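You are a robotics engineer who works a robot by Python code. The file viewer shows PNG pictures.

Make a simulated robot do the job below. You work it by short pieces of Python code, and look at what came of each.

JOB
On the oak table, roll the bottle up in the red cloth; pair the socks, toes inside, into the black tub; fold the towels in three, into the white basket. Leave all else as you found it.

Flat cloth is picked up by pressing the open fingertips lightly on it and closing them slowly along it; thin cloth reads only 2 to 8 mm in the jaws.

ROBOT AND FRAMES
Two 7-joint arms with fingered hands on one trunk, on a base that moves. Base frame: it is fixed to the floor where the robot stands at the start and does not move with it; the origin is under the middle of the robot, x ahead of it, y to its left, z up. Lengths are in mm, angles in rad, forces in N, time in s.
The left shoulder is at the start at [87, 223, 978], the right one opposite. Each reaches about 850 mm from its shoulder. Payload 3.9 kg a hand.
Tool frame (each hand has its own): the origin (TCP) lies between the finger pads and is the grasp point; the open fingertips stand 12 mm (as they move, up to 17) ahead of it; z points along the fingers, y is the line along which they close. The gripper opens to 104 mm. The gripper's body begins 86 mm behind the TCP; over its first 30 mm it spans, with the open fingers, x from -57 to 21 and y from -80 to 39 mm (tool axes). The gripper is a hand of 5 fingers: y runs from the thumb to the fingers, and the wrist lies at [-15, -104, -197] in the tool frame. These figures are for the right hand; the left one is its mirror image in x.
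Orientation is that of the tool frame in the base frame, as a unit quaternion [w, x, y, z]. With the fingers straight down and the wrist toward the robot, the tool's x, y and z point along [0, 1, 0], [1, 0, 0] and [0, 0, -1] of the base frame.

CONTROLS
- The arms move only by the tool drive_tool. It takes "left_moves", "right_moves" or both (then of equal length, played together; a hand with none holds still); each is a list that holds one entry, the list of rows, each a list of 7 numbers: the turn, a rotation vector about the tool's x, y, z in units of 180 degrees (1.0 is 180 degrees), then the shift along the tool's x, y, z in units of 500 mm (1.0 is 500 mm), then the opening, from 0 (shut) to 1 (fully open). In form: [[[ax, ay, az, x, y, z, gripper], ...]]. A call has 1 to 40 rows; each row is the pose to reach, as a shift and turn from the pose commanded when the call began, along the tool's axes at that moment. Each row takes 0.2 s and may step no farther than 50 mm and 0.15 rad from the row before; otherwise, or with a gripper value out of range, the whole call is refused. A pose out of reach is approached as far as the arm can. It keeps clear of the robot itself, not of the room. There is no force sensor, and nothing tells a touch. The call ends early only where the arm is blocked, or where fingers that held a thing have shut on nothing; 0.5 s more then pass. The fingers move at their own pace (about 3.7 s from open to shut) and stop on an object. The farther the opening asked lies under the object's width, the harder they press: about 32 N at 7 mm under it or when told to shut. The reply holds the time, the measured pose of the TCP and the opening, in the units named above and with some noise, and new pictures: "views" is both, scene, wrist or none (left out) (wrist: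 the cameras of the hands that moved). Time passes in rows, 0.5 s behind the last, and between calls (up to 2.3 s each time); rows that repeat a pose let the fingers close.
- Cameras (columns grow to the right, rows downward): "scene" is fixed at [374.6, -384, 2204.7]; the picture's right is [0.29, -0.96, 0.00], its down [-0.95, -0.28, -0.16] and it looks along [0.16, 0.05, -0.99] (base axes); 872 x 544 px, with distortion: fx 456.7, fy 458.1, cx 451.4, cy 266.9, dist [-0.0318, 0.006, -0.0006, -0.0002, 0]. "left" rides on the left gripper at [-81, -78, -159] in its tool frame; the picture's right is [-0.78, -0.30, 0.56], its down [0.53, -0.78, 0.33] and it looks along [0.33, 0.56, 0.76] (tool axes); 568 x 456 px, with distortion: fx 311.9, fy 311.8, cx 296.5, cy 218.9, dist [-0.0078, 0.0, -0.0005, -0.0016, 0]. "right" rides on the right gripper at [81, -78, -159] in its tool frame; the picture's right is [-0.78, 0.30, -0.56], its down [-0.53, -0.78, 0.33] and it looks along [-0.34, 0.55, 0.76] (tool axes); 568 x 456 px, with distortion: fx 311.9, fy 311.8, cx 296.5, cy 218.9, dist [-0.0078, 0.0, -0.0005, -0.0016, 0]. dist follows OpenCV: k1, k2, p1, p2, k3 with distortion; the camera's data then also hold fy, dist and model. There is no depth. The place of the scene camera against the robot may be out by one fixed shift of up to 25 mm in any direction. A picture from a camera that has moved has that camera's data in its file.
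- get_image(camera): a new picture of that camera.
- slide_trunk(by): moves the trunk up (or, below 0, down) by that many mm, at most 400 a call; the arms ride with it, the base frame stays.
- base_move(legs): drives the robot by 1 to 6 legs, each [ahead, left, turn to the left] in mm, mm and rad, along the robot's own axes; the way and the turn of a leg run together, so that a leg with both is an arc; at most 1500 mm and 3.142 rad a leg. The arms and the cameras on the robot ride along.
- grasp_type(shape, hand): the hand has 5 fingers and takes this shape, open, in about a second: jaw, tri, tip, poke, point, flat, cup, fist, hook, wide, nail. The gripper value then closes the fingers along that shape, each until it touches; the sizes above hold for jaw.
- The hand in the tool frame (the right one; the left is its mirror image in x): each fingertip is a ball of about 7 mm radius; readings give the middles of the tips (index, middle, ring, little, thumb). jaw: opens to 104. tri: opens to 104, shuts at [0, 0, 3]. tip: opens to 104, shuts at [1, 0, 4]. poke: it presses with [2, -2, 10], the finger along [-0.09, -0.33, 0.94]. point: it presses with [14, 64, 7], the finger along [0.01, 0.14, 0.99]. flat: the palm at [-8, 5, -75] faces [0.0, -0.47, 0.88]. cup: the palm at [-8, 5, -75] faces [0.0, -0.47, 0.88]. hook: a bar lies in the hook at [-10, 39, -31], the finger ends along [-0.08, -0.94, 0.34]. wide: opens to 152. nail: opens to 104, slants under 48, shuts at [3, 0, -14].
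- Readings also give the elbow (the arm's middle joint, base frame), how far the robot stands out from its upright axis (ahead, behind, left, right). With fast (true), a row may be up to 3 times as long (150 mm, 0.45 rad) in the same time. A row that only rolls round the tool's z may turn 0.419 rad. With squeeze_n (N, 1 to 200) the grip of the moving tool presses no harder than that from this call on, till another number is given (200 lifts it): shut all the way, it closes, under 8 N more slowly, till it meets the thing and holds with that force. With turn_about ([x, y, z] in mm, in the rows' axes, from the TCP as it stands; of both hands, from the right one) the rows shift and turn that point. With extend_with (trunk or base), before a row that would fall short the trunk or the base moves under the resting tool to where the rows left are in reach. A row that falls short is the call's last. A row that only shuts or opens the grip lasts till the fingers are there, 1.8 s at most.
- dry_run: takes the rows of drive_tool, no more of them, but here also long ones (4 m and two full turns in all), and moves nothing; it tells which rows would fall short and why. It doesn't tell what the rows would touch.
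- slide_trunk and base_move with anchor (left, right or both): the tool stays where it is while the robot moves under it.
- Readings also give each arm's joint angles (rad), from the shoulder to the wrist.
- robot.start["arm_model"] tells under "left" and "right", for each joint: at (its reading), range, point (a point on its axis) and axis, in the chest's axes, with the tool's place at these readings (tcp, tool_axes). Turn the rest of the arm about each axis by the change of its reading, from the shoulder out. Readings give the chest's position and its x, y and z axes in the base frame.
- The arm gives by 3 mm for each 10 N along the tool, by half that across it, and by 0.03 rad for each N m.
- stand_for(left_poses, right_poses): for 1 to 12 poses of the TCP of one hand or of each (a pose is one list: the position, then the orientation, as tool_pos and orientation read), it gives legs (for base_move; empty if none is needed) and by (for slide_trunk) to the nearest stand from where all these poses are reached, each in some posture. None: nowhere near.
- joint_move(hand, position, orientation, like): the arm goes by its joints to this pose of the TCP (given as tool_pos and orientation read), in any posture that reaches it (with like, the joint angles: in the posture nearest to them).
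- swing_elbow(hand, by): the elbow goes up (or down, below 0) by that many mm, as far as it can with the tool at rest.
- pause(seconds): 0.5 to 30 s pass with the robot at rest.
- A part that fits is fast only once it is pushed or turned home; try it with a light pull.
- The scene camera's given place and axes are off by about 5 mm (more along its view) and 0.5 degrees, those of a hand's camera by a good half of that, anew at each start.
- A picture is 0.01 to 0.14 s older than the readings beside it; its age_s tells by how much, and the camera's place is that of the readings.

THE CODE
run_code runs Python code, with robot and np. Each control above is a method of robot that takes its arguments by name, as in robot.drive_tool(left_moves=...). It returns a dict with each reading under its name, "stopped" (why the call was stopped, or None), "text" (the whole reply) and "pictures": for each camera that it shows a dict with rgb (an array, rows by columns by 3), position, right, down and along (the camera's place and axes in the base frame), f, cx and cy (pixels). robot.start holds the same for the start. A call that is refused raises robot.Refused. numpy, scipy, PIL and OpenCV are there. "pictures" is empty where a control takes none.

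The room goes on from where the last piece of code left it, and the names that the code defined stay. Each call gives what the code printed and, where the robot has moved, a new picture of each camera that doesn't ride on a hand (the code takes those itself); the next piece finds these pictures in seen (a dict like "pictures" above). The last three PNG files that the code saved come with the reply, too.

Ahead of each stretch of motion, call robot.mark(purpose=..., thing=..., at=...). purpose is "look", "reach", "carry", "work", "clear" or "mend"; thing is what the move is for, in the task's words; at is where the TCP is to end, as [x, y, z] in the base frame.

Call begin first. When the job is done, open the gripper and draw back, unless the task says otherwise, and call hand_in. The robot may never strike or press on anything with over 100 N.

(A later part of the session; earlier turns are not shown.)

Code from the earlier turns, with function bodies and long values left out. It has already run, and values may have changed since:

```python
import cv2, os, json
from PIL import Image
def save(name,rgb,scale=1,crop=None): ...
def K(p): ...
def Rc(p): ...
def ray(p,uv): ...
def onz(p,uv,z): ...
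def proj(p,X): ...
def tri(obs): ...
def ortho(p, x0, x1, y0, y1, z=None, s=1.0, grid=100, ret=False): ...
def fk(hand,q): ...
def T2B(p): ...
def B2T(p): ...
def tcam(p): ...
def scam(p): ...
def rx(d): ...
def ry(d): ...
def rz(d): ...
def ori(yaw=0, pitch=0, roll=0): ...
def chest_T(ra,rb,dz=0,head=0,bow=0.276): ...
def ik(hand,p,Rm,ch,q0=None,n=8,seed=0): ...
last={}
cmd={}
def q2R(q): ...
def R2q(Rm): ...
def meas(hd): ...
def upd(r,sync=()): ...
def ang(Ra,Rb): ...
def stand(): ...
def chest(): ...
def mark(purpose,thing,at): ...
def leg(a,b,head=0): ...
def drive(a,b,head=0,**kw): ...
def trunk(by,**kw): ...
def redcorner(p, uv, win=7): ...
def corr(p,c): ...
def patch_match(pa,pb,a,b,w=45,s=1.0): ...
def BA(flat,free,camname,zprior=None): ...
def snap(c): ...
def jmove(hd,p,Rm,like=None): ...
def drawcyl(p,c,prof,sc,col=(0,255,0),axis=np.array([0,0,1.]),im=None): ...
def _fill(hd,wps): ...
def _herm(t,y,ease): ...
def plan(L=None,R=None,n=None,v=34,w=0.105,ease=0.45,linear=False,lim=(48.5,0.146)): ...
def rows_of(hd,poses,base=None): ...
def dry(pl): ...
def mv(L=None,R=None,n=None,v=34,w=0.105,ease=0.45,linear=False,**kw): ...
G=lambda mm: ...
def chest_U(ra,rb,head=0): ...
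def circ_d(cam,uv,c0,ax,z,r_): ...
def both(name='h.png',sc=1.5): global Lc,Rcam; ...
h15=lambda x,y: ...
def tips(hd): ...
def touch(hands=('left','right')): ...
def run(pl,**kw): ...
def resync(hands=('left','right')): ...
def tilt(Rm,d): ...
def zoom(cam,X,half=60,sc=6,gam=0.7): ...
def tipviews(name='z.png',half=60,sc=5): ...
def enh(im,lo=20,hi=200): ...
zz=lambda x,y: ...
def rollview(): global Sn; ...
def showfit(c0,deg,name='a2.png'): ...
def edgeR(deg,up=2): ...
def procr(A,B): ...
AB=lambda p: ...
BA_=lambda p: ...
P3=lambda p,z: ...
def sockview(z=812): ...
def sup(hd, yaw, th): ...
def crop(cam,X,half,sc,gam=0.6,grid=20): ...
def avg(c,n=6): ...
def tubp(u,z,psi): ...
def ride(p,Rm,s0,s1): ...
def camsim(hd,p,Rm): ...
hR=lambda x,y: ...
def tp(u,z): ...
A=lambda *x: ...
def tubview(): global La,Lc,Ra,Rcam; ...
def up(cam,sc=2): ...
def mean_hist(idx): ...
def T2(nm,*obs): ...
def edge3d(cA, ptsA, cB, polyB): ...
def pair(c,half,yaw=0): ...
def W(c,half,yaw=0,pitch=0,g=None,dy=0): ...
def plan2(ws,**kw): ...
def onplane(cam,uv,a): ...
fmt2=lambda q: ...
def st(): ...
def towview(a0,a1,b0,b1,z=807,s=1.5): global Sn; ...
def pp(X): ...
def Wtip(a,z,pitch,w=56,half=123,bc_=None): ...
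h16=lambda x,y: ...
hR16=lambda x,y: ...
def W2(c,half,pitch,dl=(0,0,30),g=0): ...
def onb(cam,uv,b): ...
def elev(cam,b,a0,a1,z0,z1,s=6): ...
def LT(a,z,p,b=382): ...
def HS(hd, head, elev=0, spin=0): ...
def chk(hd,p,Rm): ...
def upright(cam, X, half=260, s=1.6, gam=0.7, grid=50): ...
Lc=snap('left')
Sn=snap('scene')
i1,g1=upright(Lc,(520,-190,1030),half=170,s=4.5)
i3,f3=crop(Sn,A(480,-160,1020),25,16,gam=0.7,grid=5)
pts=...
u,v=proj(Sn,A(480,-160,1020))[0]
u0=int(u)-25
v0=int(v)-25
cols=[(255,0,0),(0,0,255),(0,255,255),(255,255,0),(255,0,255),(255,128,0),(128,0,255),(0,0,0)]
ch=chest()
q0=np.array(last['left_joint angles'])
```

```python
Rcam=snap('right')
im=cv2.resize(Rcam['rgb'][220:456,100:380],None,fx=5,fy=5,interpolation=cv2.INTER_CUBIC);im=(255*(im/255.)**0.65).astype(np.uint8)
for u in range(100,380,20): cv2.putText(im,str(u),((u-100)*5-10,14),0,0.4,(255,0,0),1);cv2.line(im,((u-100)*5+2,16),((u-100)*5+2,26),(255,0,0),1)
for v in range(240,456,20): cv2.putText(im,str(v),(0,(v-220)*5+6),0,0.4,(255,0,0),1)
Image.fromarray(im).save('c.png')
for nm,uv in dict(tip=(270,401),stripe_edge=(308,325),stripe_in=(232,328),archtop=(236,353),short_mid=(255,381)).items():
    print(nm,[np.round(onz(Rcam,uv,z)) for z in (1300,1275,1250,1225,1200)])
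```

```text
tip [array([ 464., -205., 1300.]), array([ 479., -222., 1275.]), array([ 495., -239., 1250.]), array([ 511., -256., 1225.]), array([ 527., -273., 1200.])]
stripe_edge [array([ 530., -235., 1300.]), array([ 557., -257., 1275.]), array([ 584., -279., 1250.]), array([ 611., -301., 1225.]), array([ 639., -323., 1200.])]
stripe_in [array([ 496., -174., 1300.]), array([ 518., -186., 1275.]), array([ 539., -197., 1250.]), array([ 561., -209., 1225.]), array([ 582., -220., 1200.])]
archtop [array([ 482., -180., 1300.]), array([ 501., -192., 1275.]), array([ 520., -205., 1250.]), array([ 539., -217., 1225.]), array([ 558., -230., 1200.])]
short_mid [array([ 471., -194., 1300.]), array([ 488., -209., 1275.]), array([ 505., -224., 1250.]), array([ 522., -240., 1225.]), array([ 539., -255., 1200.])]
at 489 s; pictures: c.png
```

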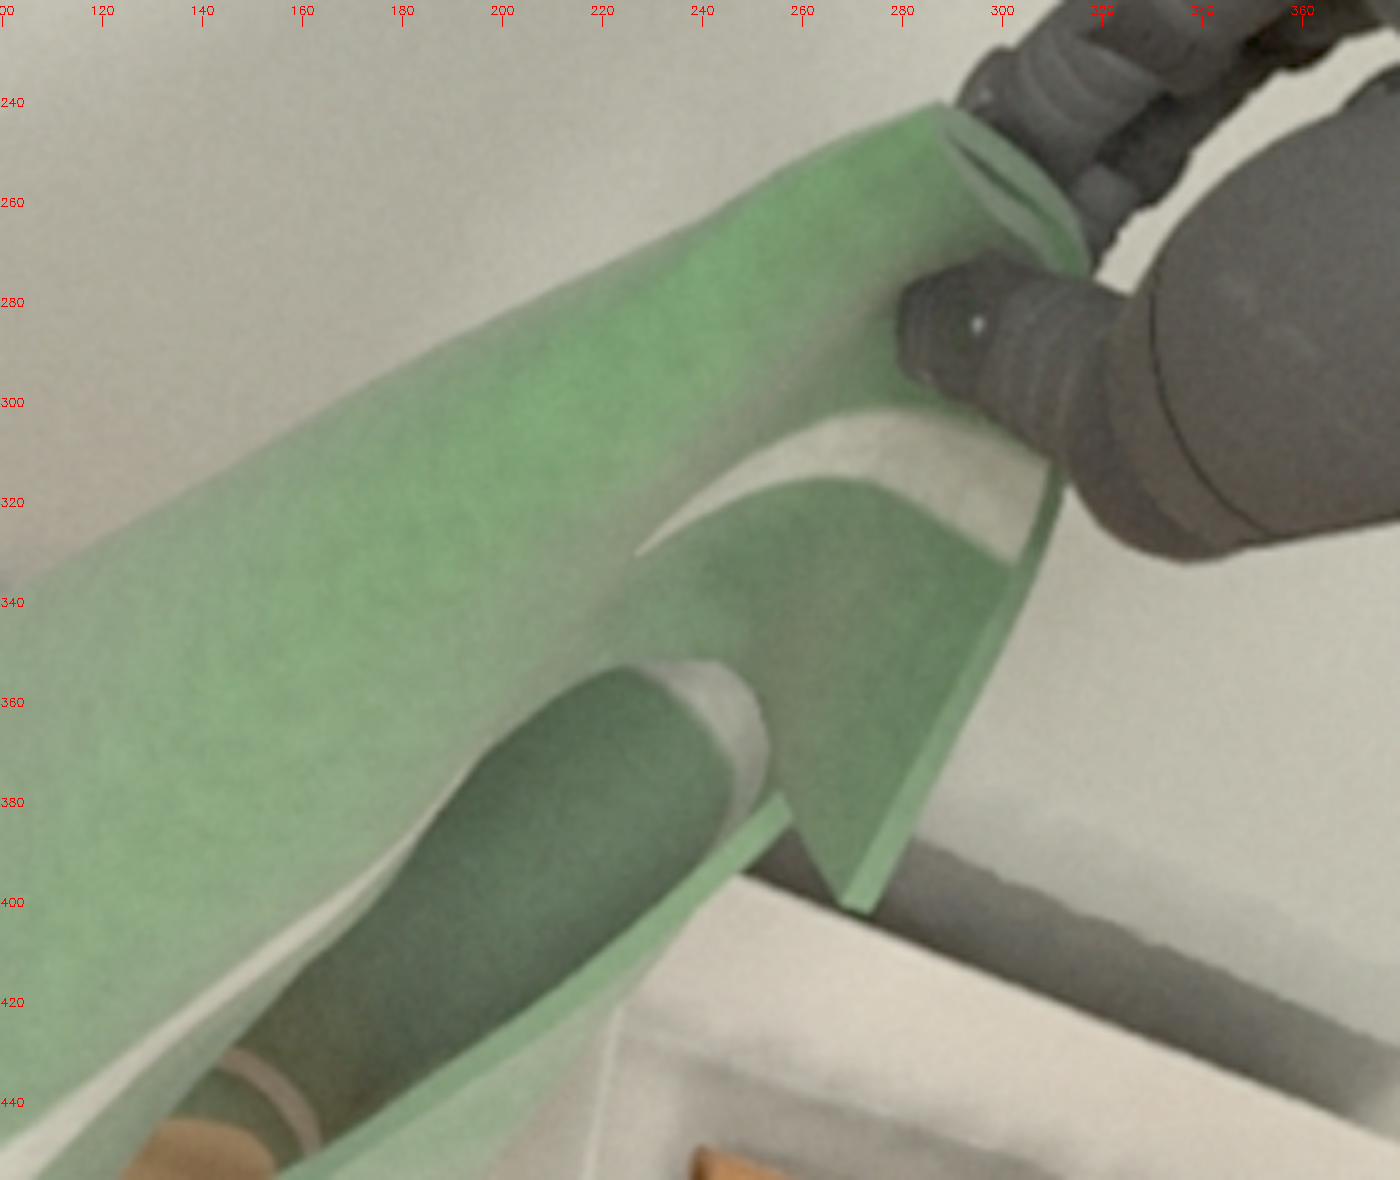

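```python
def unit(v): v=np.array(v,float);return v/np.linalg.norm(v)
def cframe(hd,s,l,tw=0,nt=0):
    # s: along short edge from the tip, l: along long edge from the tip; tw turns the fingers from l toward s (deg); nt rolls about the fingers
    l=unit(l);s=unit(np.array(s,float)-l*np.dot(s,l));t=np.radians(tw)
    z=l*np.cos(t)+s*np.sin(t);i=s*np.cos(t)-l*np.sin(t);x=-i if hd=='left' else i
    return np.stack([x,np.cross(z,x),z],1)@rz(nt)
tip=A(478,-221,1277);s_=unit((0.6,0.75,-0.2));l_=unit((0.68,0,0.73))
for tw in (-15,0,20):
  for nt in (-30,0,30):
    Rm=cframe('left',s_,l_,tw,nt);P=tip+16*s_+16*l_
    r=ik('left',P,Rm,ch,q0=q0)
    print(tw,nt,np.round(Rm[:,2],2),np.round(Rm[:,1],2),'ang',round(np.degrees(ang(Rm,cmd['left'][1]))),'mg%.2f'%r['mg'],'err%.0f'%r['err'],fmt2(r['q']),np.round(r['elbow']),chk('left',P,Rm)[:130])
```

```text
-15 -30 [ 0.5 -0.2  0.8] [ 0.2 -0.9 -0.4] ang 129 mg0.61 err0 [ 1.11  0.25 -0.83  1.44  2.25 -0.05  2.39] [ 165.  119. 1045.] every row is in reach
-15 0 [ 0.5 -0.2  0.8] [ 0.6 -0.6 -0.5] ang 106 mg0.00 err2 [ 0.79 -0.4  -0.11  1.56  0.53 -0.59  2.78] [ 99. -77. 983.] every row is in reach
-15 30 [ 0.5 -0.2  0.8] [ 0.8 -0.1 -0.6] ang 85 mg0.65 err0 [ 1.52  0.25 -1.48  1.54 -0.4  -1.02 -1.56] [ 197.  115. 1163.] left hand would fall short: row 1 (row 1: the arm would meet the robot's body; short by 39.0 mm and 0.157 rad; another posture of 
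0 -30 [0.7 0.  0.7] [ 0.3 -0.9 -0.3] ang 138 mg0.76 err0 [ 1.48  0.36 -1.44  1.54 -0.79 -0.59 -0.26] [ 187.  151. 1152.] left hand would fall short: row 1 (row 1: the arm would meet the robot's body; short by 31.0 mm and 0.192 rad; another posture of 
0 0 [0.7 0.  0.7] [ 0.6 -0.6 -0.5] ang 116 mg0.69 err0 [ 1.54  0.28 -1.44  1.59 -0.3  -0.9  -1.07] [ 196.  127. 1170.] left hand would fall short: row 1 (row 1: the arm would meet the robot's body; short by 68.0 mm and 0.349 rad; another posture of 
0 30 [0.7 0.  0.7] [ 0.7 -0.1 -0.7] ang 95 mg0.54 err0 [ 1.58  0.14 -1.46  1.5  -0.18 -1.26 -1.53] [ 203.   80. 1182.] left hand would fall short: row 1 (row 1: the arm would meet the robot's body; short by 94.0 mm and 0.401 rad; another posture of 
20 -30 [0.8 0.3 0.6] [ 0.4 -0.9 -0.1] ang 151 mg0.64 err0 [ 1.51  0.23 -1.39  1.57 -0.42 -0.95 -0.44] [ 198.  111. 1160.] left hand would fall short: row 1 (row 1: the arm would meet the robot's body; short by 106.0 mm and 0.716 rad; another posture of
20 0 [0.8 0.3 0.6] [ 0.6 -0.6 -0.5] ang 130 mg0.54 err0 [ 1.62  0.14 -1.42  1.52 -0.05 -1.22 -1.  ] [ 203.   80. 1196.] left hand would fall short: row 1 (row 1: the arm would meet the robot's body; short by 144.0 mm and 0.838 rad; another posture of
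20 30 [0.8 0.3 0.6] [ 0.6 -0.1 -0.8] ang 110 mg0.39 err0 [ 1.76 -0.01 -1.54  1.34  0.2  -1.49 -1.36] [ 199.   30. 1240.] left hand would fall short: row 1 (row 1: the arm would meet the robot's body; short by 143.0 mm and 0.698 rad; another posture of
at 489 s; pictures: scene
```

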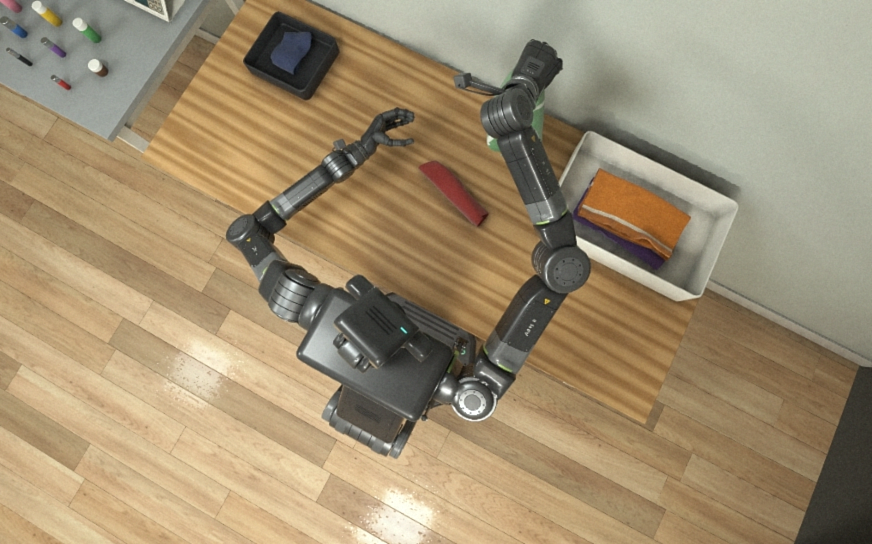

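```python
pR0,RR0=meas('right')
tipT=RR0.T@(tip-pR0);sT=RR0.T@s_;lT=RR0.T@l_
res=[]
for pR,yaw,pitch in [((440,-200,1330),-30,20),((440,-200,1330),-40,28),((440,-230,1300),-50,20),((400,-240,1300),-60,20)]:
    RR=ori(yaw,pitch);pR=A(*pR);tp=pR+RR@tipT;s2=RR@sT;l2=RR@lT
    rt=chk('right',pR,RR)
    if 'every' not in rt: print(pR,yaw,pitch,rt[:100]);continue
    for tw in (0,25):
        for nt in (0,25):
            Rm=cframe('left',s2,l2,tw,nt);P=tp+16*s2+16*l2
            pl=plan(L=[(P-90*Rm[:,2],Rm,G(44)),(P,Rm,G(44))],R=[(pR,RR,0),(pR,RR,0)])
            N=len(pl['left']);idx=np.unique(np.linspace(0,N-1,min(N,40)).round().astype(int))
            t=robot.dry_run(**{hd+'_moves':[rows_of(hd,[x[i] for i in idx])] for hd,x in pl.items()})['text'].split('\n')[0]
            print(pR,yaw,pitch,tw,nt,'z',np.round(Rm[:,2],2),'y',np.round(Rm[:,1],2),N,t[:150])
```

```text
[ 440. -200. 1330.] -30 20 0 0 z [ 0.7 -0.4  0.6] y [ 0.1 -0.8 -0.6] 24 left hand would fall short: row 19, 20, 21, 22, 23, 24 (row 19: the arm would meet the robot's body; short by 16.0 mm and 0.052 rad; another posture o
[ 440. -200. 1330.] -30 20 0 25 z [ 0.7 -0.4  0.6] y [ 0.4 -0.5 -0.8] 20 left hand would fall short: row 16, 17, 18, 19, 20 (row 16: the arm would meet the robot's body; short by 14.0 mm and 0.035 rad; another posture of th
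[ 440. -200. 1330.] -30 20 25 0 z [ 0.9 -0.1  0.4] y [ 0.1 -0.8 -0.6] 26 left hand would fall short: row 15, 16, 17, 18, 19, 20, 21, 22, 23, 24, 25, 26 (row 15: the arm would meet the robot's body; short by 8.0 mm and 0.052
[ 440. -200. 1330.] -30 20 25 25 z [ 0.9 -0.1  0.4] y [ 0.3 -0.5 -0.8] 22 left hand would fall short: row 13, 14, 15, 16, 17, 18, 19, 20, 21, 22 (row 13: the arm would meet the robot's body; short by 12.0 mm and 0.07 rad; an
[ 440. -200. 1330.] -40 28 0 0 z [ 0.5 -0.4  0.7] y [ 0.1 -0.8 -0.5] 24 left hand would fall short: row 13, 14, 15, 16, 17, 18, 19, 20, 21, 22, 23, 24 (row 13: joint 3, 7 at its end (1 is at the shoulder); short by 8.0 mm 
[ 440. -200. 1330.] -40 28 0 25 z [ 0.5 -0.4  0.7] y [ 0.4 -0.6 -0.7] 21 every row is in reach
[ 440. -200. 1330.] -40 28 25 0 z [ 0.8 -0.3  0.5] y [ 0.1 -0.8 -0.5] 26 left hand would fall short: row 17, 18, 19, 20, 21, 22, 23, 24, 25, 26 (row 17: the arm would meet the robot's body; short by 11.0 mm and 0.07 rad; an
[ 440. -200. 1330.] -40 28 25 25 z [ 0.8 -0.3  0.5] y [ 0.3 -0.6 -0.8] 22 left hand would fall short: row 15, 16, 17, 18, 19, 20, 21, 22 (row 15: the arm would meet the robot's body; short by 22.0 mm and 0.105 rad; another p
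[ 440. -230. 1300.] -50 20 0 0 z [ 0.5 -0.6  0.6] y [-0.1 -0.8 -0.6] 25 every row is in reach
[ 440. -230. 1300.] -50 20 0 25 z [ 0.5 -0.6  0.6] y [ 0.2 -0.6 -0.8] 21 every row is in reach
[ 440. -230. 1300.] -50 20 25 0 z [ 0.8 -0.5  0.4] y [-0.1 -0.8 -0.6] 26 left hand would fall short: row 17, 18, 19, 20, 21, 22, 23, 24, 25, 26 (row 17: the arm would meet the robot's body; short by 7.0 mm and 0.052 rad; an
[ 440. -230. 1300.] -50 20 25 25 z [ 0.8 -0.5  0.4] y [ 0.1 -0.5 -0.8] 22 left hand would fall short: row 15, 16, 17, 18, 19, 20, 21, 22 (row 15: the arm would meet the robot's body; short by 5.0 mm and 0.017 rad; another po
[ 400. -240. 1300.] -60 20 0 0 z [ 0.4 -0.7  0.6] y [-0.3 -0.7 -0.6] 25 every row is in reach
[ 400. -240. 1300.] -60 20 0 25 z [ 0.4 -0.7  0.6] y [ 0.1 -0.6 -0.8] 21 every row is in reach
[ 400. -240. 1300.] -60 20 25 0 z [ 0.7 -0.6  0.4] y [-0.3 -0.7 -0.6] 26 left hand would fall short: row 18, 19, 20, 21, 22, 23, 24, 25, 26 (row 18: the arm would meet the robot's body; short by 19.0 mm and 0.105 rad; anoth
[ 400. -240. 1300.] -60 20 25 25 z [ 0.7 -0.6  0.4] y [ 0.  -0.5 -0.8] 22 left hand would fall short: row 16, 17, 18, 19, 20, 21, 22 (row 16: the arm would meet the robot's body; short by 11.0 mm and 0.052 rad; another postu
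at 489 s; pictures: scene
```

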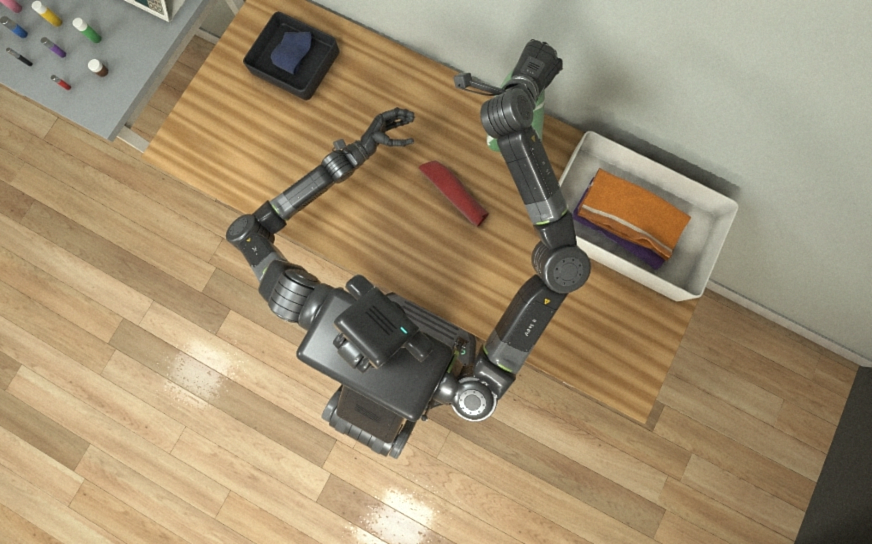

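```python
pR=A(440,-230,1310);RR=ori(-50,20);tp=pR+RR@tipT;s2=RR@sT;l2=RR@lT
Rm=cframe('left',s2,l2,0,12);P=tp+16*s2+16*l2;print(tp,P)
plf=plan(L=[(P-100*Rm[:,2],Rm,G(44)),(P,Rm,G(44))],R=[(pR,RR,0),(pR,RR,0)],w=0.115)
r=dry(plf)
pl=plan(L=[(P-100*Rm[:,2],Rm,G(44))],R=[(pR,RR,0)],w=0.115)
if 'every row' in r['text']:
    mark('reach','green towel corner',pl['left'][-1][0]);run(pl);st();both('h.png',1.6)
```

```text
[ 384.3 -211.9 1252.9] [ 407.6 -220.7 1258.4]
23 rows; dry: every row is in reach
left fingertips at the last pose, as now bent (base frame): [[853.0, -415.0, 1234.0], [837.0, -418.0, 1239.0], [820.0, -420.0, 1242.0], [802.0, -415.0, 1238.0], [854.0, -362.0, 1287.0]]
right fingertips at the last pose, as now bent (base frame): [[889.0, -407.0, 1308.0], [875.0, -415.0, 1309.0], [855.0, -416.0, 1310.0], [841.0, -421.0, 1322.0], [877.0, -395.0, 1306.0]]
left p [ 357.3 -162.1 1195.8] dp [-0.4 -1.   0.4] dR 0.002 w 44.5 q [ 0.56  0.15 -0.2   2.03  1.27 -1.03  3.  ] elb [ 59.1  95.1 919. ]
right p [ 439.  -231.3 1310.1] dp [-1.  -1.3  0.1] dR 0.004 w 0.0 q [ 2.15 -0.08 -1.56  0.86  0.95 -2.01  1.46] elb [ 155.5 -347.6 1358. ]
t 492.9 stand [-137.2 -172.3    0. ]
at 493 s; pictures: scene, h.png
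```

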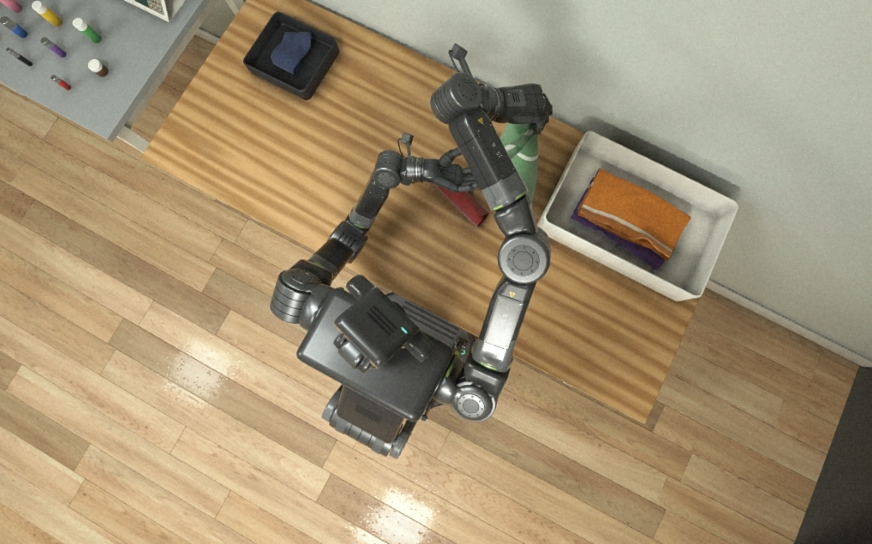

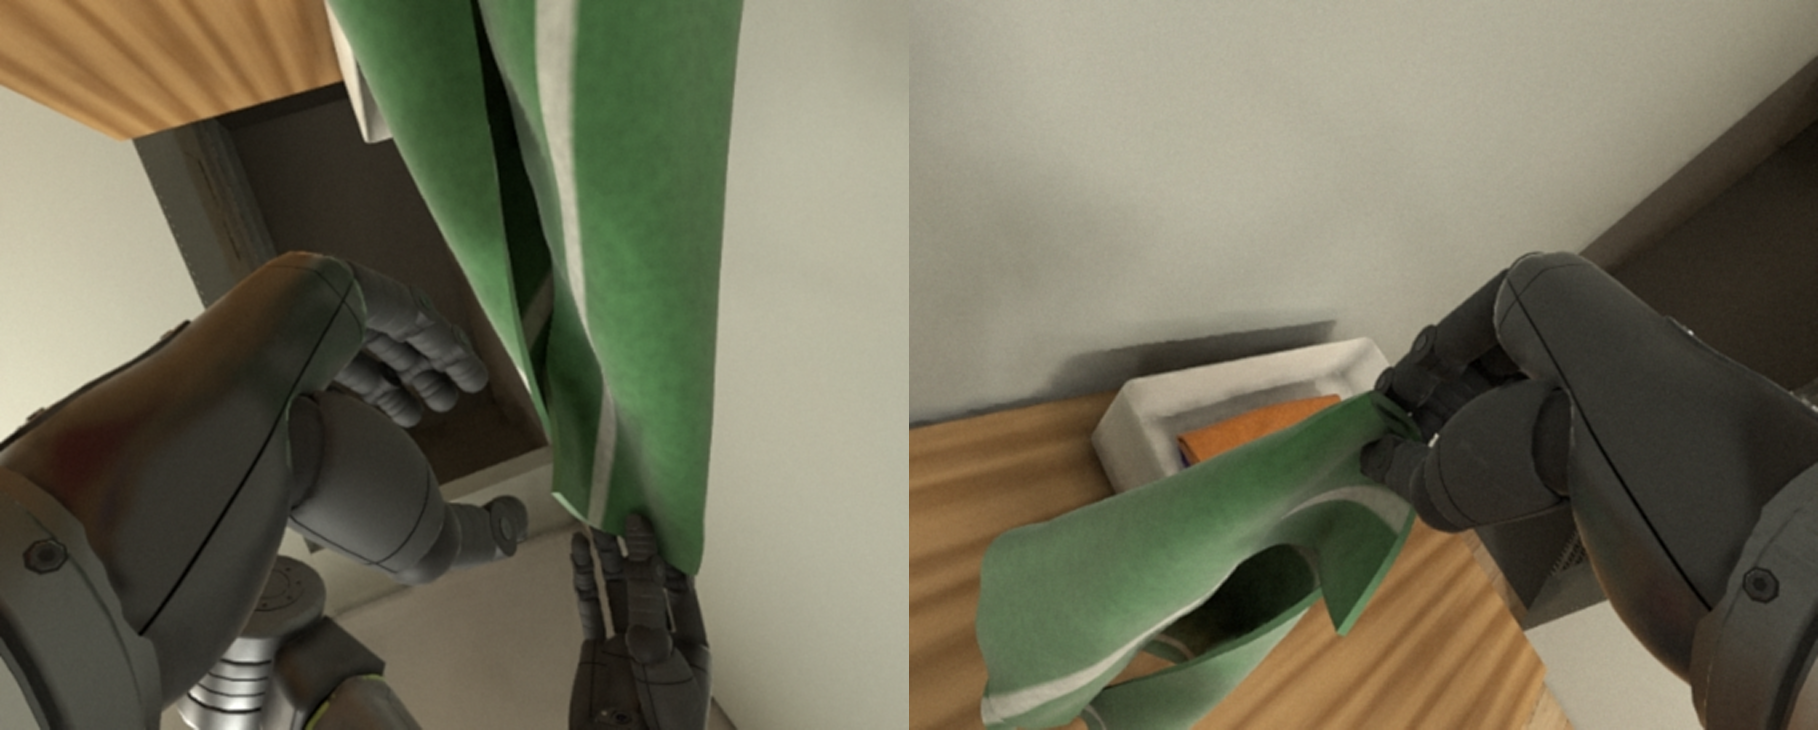

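```python
Lc,Rcam=snap('left'),snap('right')
X=A(400,-215,1265)
a1,f1=crop(Lc,X,60,7.5,gam=0.6,grid=10);a2,f2=crop(Rcam,X,75,6,gam=0.6,grid=10)
Image.fromarray(np.hstack([a1,a2])).save('c.png')
```

```text
at 496 s; pictures: c.png
```

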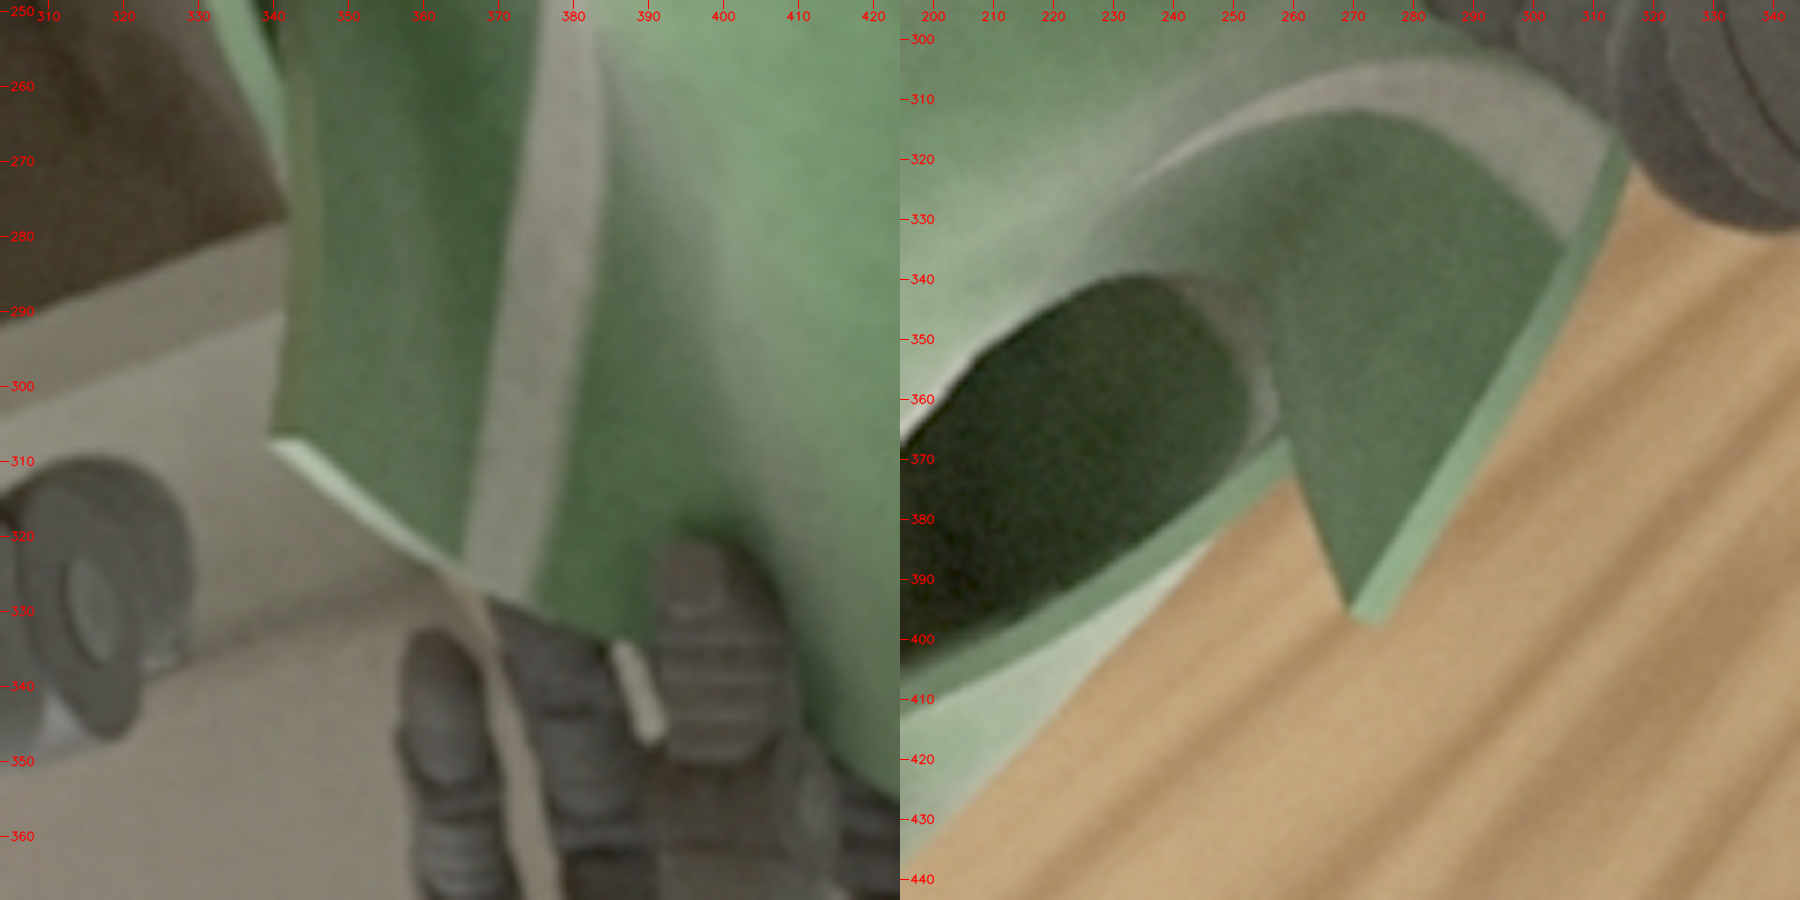

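```python
tipm=T2('tip',(Lc,(342,307)),(Rcam,(272,396)))
st1=T2('stripe near@long edge',(Lc,(365,324)),(Rcam,(306,334)))
st2=T2('stripe far@long edge',(Lc,(374.5,330)),(Rcam,(313,317)))
def match(c1,pts1,c2,poly2):
    poly2=np.array(poly2,float);d=np.r_[0,np.cumsum(np.linalg.norm(np.diff(poly2,axis=0),axis=1))];tt=np.linspace(0,d[-1],150)
    Q=np.stack([np.interp(tt,d,poly2[:,j]) for j in (0,1)],1);out=[]
    for p in pts1:
        b=min((tri([(c1,p),(c2,tuple(q))])+(q,) for q in Q),key=lambda r:max(r[1]));out.append(b[0]);print(p,np.round(b[2]),np.round(b[0],1),b[1])
    return np.array(out)
print('short edge');SE=match(Lc,[(344.5,295),(346,280),(346,265),(345,250)],Rcam,[(269,395),(261,374),(257,360),(255,345),(247,340),(235,339),(222,342)])
print('stripe near border');SB=match(Lc,[(367,310),(370,290),(373,270),(375,252)],Rcam,[(306,334),(297,324),(285,315),(272,312),(258,314),(245,318),(233,326)])
print('other long edge');OE=match(Lc,[(340,267),(334,252),(326,222),(320,190)],Rcam,[(259,369),(245,379),(225,392),(195,409),(160,432)])
print(meas('left')[1].round(2),[np.round(meas('right')[0]+meas('right')[1]@x) for x in tips('right')])
```

```text
tip [ 384.1 -214.6 1254.8] [1.6, 1.6]
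stripe near@long edge [ 403.6 -233.6 1289.9] [2.1, 2.1]
stripe far@long edge [ 410.5 -235.4 1300.7] [1.6, 1.6]
short edge
(344.5, 295) [268. 392.] [ 388.2 -218.4 1247.8] [0.0, 0.0]
(346, 280) [263. 380.] [ 394.6 -226.2 1239.4] [0.1, 0.1]
(346, 265) [260. 370.] [ 400.4 -234.9 1230.3] [0.0, 0.0]
(345, 250) [258. 362.] [ 405.6 -244.5 1220.4] [0.0, 0.0]
stripe near border
(367, 310) [302. 330.] [ 408.6 -240.5 1282. ] [0.0, 0.0]
(370, 290) [290. 319.] [ 419.1 -249.7 1269. ] [0.1, 0.1]
(373, 270) [275. 313.] [ 429.1 -255.5 1253.6] [0.1, 0.1]
(375, 252) [259. 314.] [ 436.  -255.9 1237. ] [0.0, 0.0]
other long edge
(340, 267) [259. 369.] [ 398.2 -235.8 1230. ] [3.3, 3.3]
(334, 252) [259. 369.] [ 398.  -244.7 1218.4] [2.6, 2.6]
(326, 222) [253. 373.] [ 398.7 -256.5 1193. ] [0.0, 0.0]
(320, 190) [221. 394.] [ 398.6 -241.1 1160.9] [0.0, 0.0]
[[-0.9  0.   0.5]
 [-0.4 -0.7 -0.6]
 [ 0.3 -0.7  0.6]] [array([ 450., -235., 1308.]), array([ 435., -246., 1310.]), array([ 418., -249., 1310.]), array([ 405., -257., 1322.]), array([ 434., -226., 1305.])]
at 496 s; pictures: none, as the robot has not moved
```

```python
pR0,RR0=meas('right');pL0,RL0=meas('left');ch=chest();q0=np.array(last['left_joint angles'])
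l_m=unit(st1-tipm);s_m=unit(SE[2]-tipm);n_m=unit(np.cross(l_m,s_m));print(l_m,s_m,n_m)
cands2=[]
for dy in (0,15,30):
  for pR in (A(440,-230,1310),A(440,-170,1310),A(470,-170,1330)):
    M=rz(dy);tp=pR+M@(tipm-pR0);l2,s2,n2=M@l_m,M@s_m,M@n_m;P=tp+15*l2+15*s2
    for hz in (-75,-60,-45,-30):
      for ez in (15,30,45,60):
        for sp in range(180,100,-10):
            Rm=HS('left',hz,ez,-sp)
            r=ik('left',P,Rm,ch,q0=q0,n=1)
            if r['err']<3:
                off=np.degrees(np.arccos(np.clip(-Rm[:,1]@n2,-1,1)));inp=np.degrees(np.arctan2(Rm[:,2]@s2,Rm[:,2]@l2))
                cands2.append((off,dy,pR,hz,ez,sp,inp,r['q'],r['elbow'],P,Rm))
cands2.sort(key=lambda c:c[0]);print(len(cands2), 'now spin', [round(np.degrees(ang(RL0,HS('left',-49,39,-sp)))) for sp in (90,100,110,120,130)])
k=0
for c in cands2:
    if c[7][6]<2 or c[7][1]<0.0: continue
    print(round(c[0]),c[1:6],round(c[6]),fmt2(c[7]),np.round(c[8]));k+=1
    if k>25: break
```

```text
[ 0.4 -0.4  0.8] [ 0.5 -0.6 -0.7] [ 0.7  0.7 -0.1]
755 now spin [26, 16, 6, 4, 14]
5 (15, array([ 470., -170., 1330.]), -30, 30, 180) 17 [ 1.14  0.53 -0.88  1.67  2.72 -0.31  2.98] [ 141.  206. 1068.]
5 (0, array([ 440., -230., 1310.]), -45, 30, 180) 17 [ 1.09  0.41 -0.85  1.56  2.7  -0.59  3.  ] [ 150.  169. 1049.]
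5 (0, array([ 440., -230., 1310.]), -45, 45, 180) 2 [ 0.89  0.14 -0.52  1.42  2.49 -0.86  2.83] [134.  87. 987.]
5 (0, array([ 440., -170., 1310.]), -45, 30, 180) 17 [ 1.06  0.54 -0.79  1.59  2.77 -0.68  3.  ] [ 131.  208. 1051.]
5 (0, array([ 440., -170., 1310.]), -45, 45, 180) 2 [ 0.86  0.25 -0.45  1.47  2.53 -0.93  2.88] [124. 124. 984.]
5 (0, array([ 470., -170., 1330.]), -45, 30, 180) 17 [ 1.16  0.49 -0.82  1.44  2.79 -0.74  3.  ] [ 149.  194. 1073.]
5 (0, array([ 470., -170., 1330.]), -45, 45, 180) 2 [ 0.96  0.19 -0.42  1.32  2.5  -0.99  2.9 ] [ 145.  107. 1007.]
5 (15, array([ 440., -230., 1310.]), -30, 45, 180) 2 [ 0.84  0.17 -0.62  1.61  2.45 -0.48  2.72] [123.  97. 975.]
5 (15, array([ 440., -170., 1310.]), -30, 45, 180) 2 [ 0.8   0.29 -0.54  1.66  2.49 -0.56  2.77] [109. 137. 972.]
5 (15, array([ 470., -170., 1330.]), -30, 45, 180) 2 [ 0.89  0.25 -0.52  1.54  2.47 -0.61  2.8 ] [130. 124. 992.]
9 (30, array([ 440., -170., 1310.]), -30, 60, 170) -13 [ 0.72  0.03 -0.33  1.53  2.28 -0.8   2.48] [100.  56. 947.]
9 (15, array([ 440., -170., 1310.]), -45, 60, 170) -13 [ 0.8   0.02 -0.26  1.36  2.36 -1.11  2.59] [119.  54. 966.]
11 (0, array([ 440., -230., 1310.]), -60, 45, 170) 1 [ 0.99  0.1  -0.48  1.23  2.46 -1.14  2.84] [ 154.   77. 1013.]
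11 (0, array([ 440., -170., 1310.]), -60, 45, 170) 1 [ 0.96  0.21 -0.43  1.27  2.51 -1.21  2.89] [ 146.  113. 1010.]
11 (0, array([ 470., -170., 1330.]), -60, 45, 170) 1 [ 1.07  0.14 -0.37  1.09  2.46 -1.3   2.89] [ 166.   92. 1038.]
11 (15, array([ 440., -230., 1310.]), -45, 45, 170) 1 [ 0.92  0.19 -0.6   1.48  2.43 -0.74  2.77] [138. 102. 996.]
11 (15, array([ 440., -170., 1310.]), -45, 45, 170) 1 [ 0.88  0.3  -0.52  1.53  2.47 -0.82  2.81] [126. 138. 992.]
11 (15, array([ 470., -170., 1330.]), -45, 45, 170) 1 [ 0.97  0.24 -0.49  1.38  2.44 -0.89  2.83] [ 146.  121. 1013.]
11 (30, array([ 440., -230., 1310.]), -30, 45, 170) 1 [ 0.92  0.24 -0.75  1.65  2.43 -0.32  2.67] [135. 118. 996.]
11 (30, array([ 440., -170., 1310.]), -30, 45, 170) 1 [ 0.87  0.37 -0.66  1.71  2.45 -0.41  2.72] [118. 158. 992.]
11 (30, array([ 470., -170., 1330.]), -30, 45, 170) 1 [ 0.95  0.32 -0.64  1.58  2.44 -0.46  2.74] [ 137.  144. 1010.]
12 (0, array([ 440., -230., 1310.]), -60, 45, 180) 1 [ 0.99  0.05 -0.45  1.16  2.52 -1.22  2.91] [ 155.   61. 1013.]
12 (0, array([ 440., -170., 1310.]), -60, 45, 180) 1 [ 0.96  0.17 -0.41  1.2   2.58 -1.28  2.97] [ 148.   98. 1009.]
12 (0, array([ 470., -170., 1330.]), -60, 45, 180) 1 [ 1.07  0.1  -0.34  1.01  2.52 -1.37  2.98] [ 168.   78. 1039.]
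12 (15, array([ 440., -230., 1310.]), -45, 45, 180) 1 [ 0.9   0.11 -0.53  1.41  2.48 -0.85  2.82] [136.  79. 988.]
12 (15, array([ 440., -170., 1310.]), -45, 45, 180) 1 [ 0.87  0.23 -0.46  1.46  2.52 -0.92  2.87] [126. 117. 985.]
at 496 s; pictures: none, as the robot has not moved
```

```python
P=tipm+17*l_m+17*s_m;print(P)
for hz,ez in [(-48,45),(-48,55),(-55,50),(-48,35)]:
  for sp in (150,165,180):
    Rm=HS('left',hz,ez,-sp)
    pl=plan(L=[(P-55*Rm[:,2],Rm,G(44)),(P,Rm,G(44))],v=[30,20],w=0.11)
    t=robot.dry_run(left_moves=[rows_of('left',pl['left'])])['text'].split('\n')[0]
    q=q0;qs=[]
    for p_,R_,g_ in pl['left']:
        r=ik('left',p_,R_,ch,q0=q,n=1);q=r['q'];qs.append((r['err'],q[6]))
    print(hz,ez,sp,len(pl['left']),'maxerr',round(max(x[0] for x in qs),1),fmt2(q),t[:170])
```

```text
[ 399.3 -231.5 1256.6]
-48 45 150 9 maxerr 0.0 [ 1.01  0.34 -0.75  1.59  2.37 -0.56  2.69] every row is in reach
-48 45 165 12 maxerr 0.0 [ 0.94  0.22 -0.6   1.48  2.41 -0.77  2.76] every row is in reach
-48 45 180 14 maxerr 0.0 [ 0.91  0.11 -0.51  1.37  2.49 -0.93  2.85] every row is in reach
-48 55 150 10 maxerr 0.0 [ 0.85  0.12 -0.5   1.51  2.23 -0.76  2.53] every row is in reach
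-48 55 165 12 maxerr 0.0 [ 0.85  0.03 -0.41  1.37  2.33 -0.96  2.6 ] every row is in reach
-48 55 180 14 maxerr 0.0 [ 0.87 -0.05 -0.35  1.24  2.43 -1.13  2.69] every row is in reach
-55 50 150 10 maxerr 0.0 [ 0.93  0.17 -0.53  1.44  2.29 -0.86  2.63] every row is in reach
-55 50 165 12 maxerr 0.0 [ 0.92  0.08 -0.45  1.31  2.38 -1.04  2.71] every row is in reach
-55 50 180 15 maxerr 0.0 [ 0.93 -0.   -0.39  1.18  2.48 -1.19  2.81] every row is in reach
-48 35 150 9 maxerr 43.7 [ 1.24  0.51 -1.02  1.64  2.52 -0.43  2.81] left hand would fall short: row 3, 4, 5, 6, 7, 8, 9 (row 3: the arm would meet the robot's body; short by 4.0 mm and 0.07 rad; another posture of the arm reaches the last
-48 35 165 12 maxerr 20.7 [ 1.1   0.4  -0.84  1.55  2.55 -0.61  2.89] left hand would fall short: row 4, 5, 6, 7, 8, 9, 10, 11, 12 (row 4: the arm would meet the robot's body; short by 4.0 mm and 0.122 rad; another posture of the arm reache
-48 35 180 14 maxerr 19.1 [ 1.02  0.29 -0.71  1.47  2.61 -0.75  2.97] left hand would fall short: row 4, 5, 6, 7, 8, 9, 10, 11, 12, 13, 14 (row 4: the arm would meet the robot's body; short by 2.0 mm and 0.105 rad; another posture of the ar
at 497 s; pictures: scene
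```

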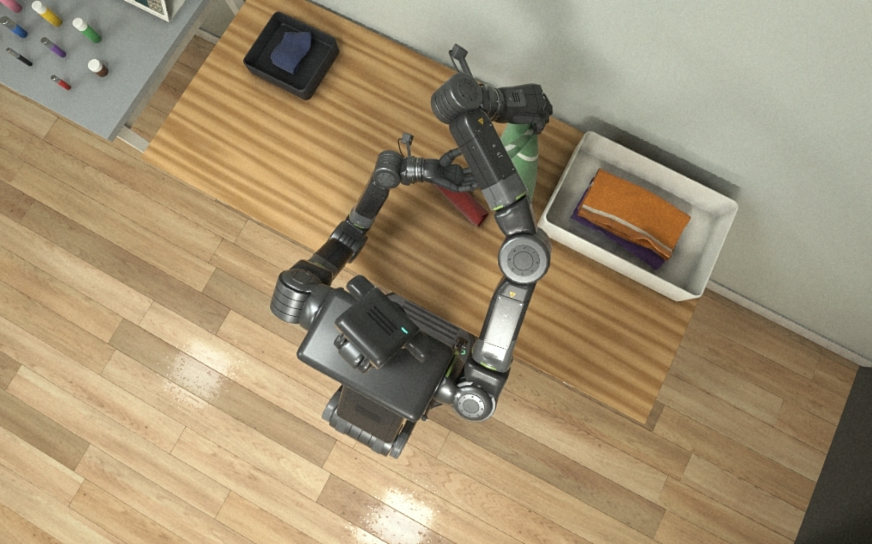

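```python
Lc,Rcam=snap('left'),snap('right')
P=tipm+18*l_m+18*s_m;Rm=HS('left',-49,46,-162)
pl=plan(L=[(P-52*Rm[:,2],HS('left',-49,46,-155),G(42)),(P,Rm,G(42))],v=[30,14],w=0.115)
r=dry(pl)
if 'every row' in r['text']:
    mark('reach','green towel corner',P);run(pl);st();both('h.png',1.6)
```

```text
10 rows; dry: every row is in reach
left fingertips at the last pose, as now bent (base frame): [[825.0, -422.0, 1250.0], [814.0, -415.0, 1261.0], [802.0, -406.0, 1269.0], [787.0, -393.0, 1270.0], [863.0, -379.0, 1266.0]]
left p [ 399.8 -233.6 1257.5] dp [-0.4 -1.1  0.8] dR 0.004 w 42.7 q [ 0.94  0.22 -0.6   1.49  2.38 -0.77  2.74] elb [ 140.6  110.7 1003. ]
right p [ 439.  -231.3 1310.6] dp [-1.  -1.3  0.6] dR 0.004 w 0.0 q [ 2.15 -0.08 -1.56  0.86  0.95 -2.01  1.46] elb [ 155.7 -348.6 1358. ]
t 500.0 stand [-137.2 -172.3    0. ]
at 500 s; pictures: scene, h.png
```

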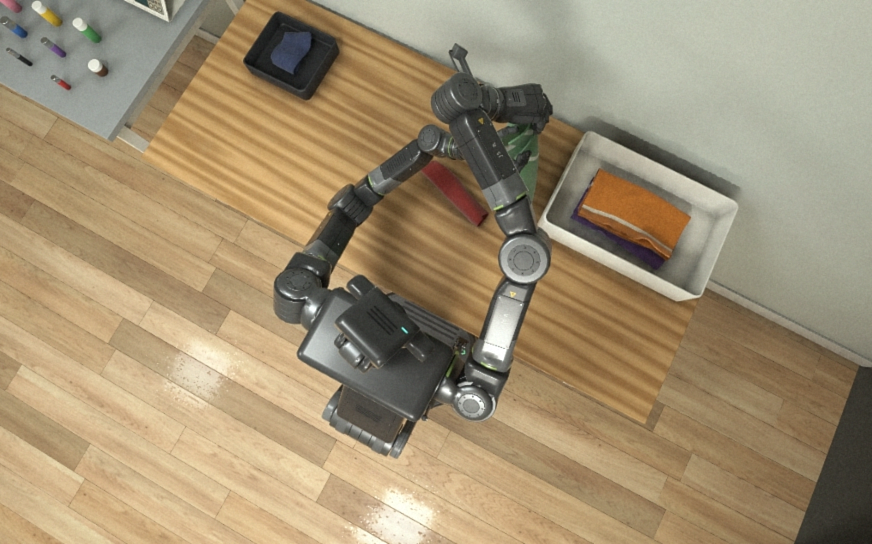

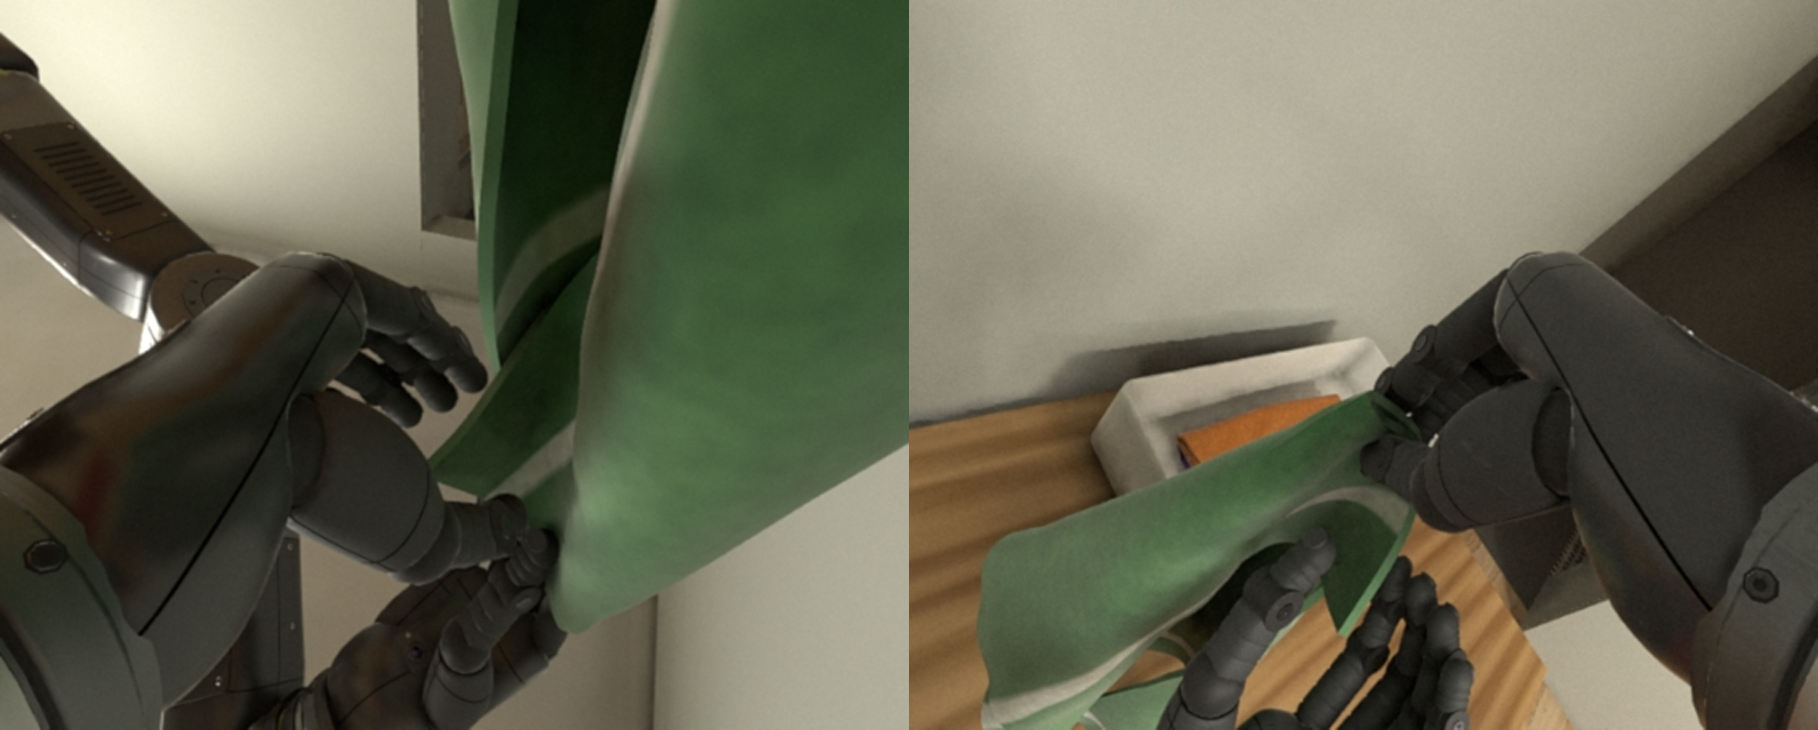

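```python
mv(L=[(None,None,G(8)),(None,None,0)],n=[1,1]);st();both('h.png',1.6)
```

```text
left p [ 399.8 -233.7 1257.6] dp [-0.3 -1.2  0.9] dR 0.006 w 4.6 q [ 0.94  0.22 -0.59  1.49  2.38 -0.77  2.74] elb [ 140.6  110.7 1003. ]
right p [ 439.1 -231.4 1310.4] dp [-0.9 -1.4  0.4] dR 0.003 w 0.0 q [ 2.15 -0.08 -1.56  0.86  0.95 -2.01  1.46] elb [ 155.7 -348.6 1358. ]
t 501.8 stand [-137.2 -172.3    0. ]
at 502 s; pictures: scene, h.png
```

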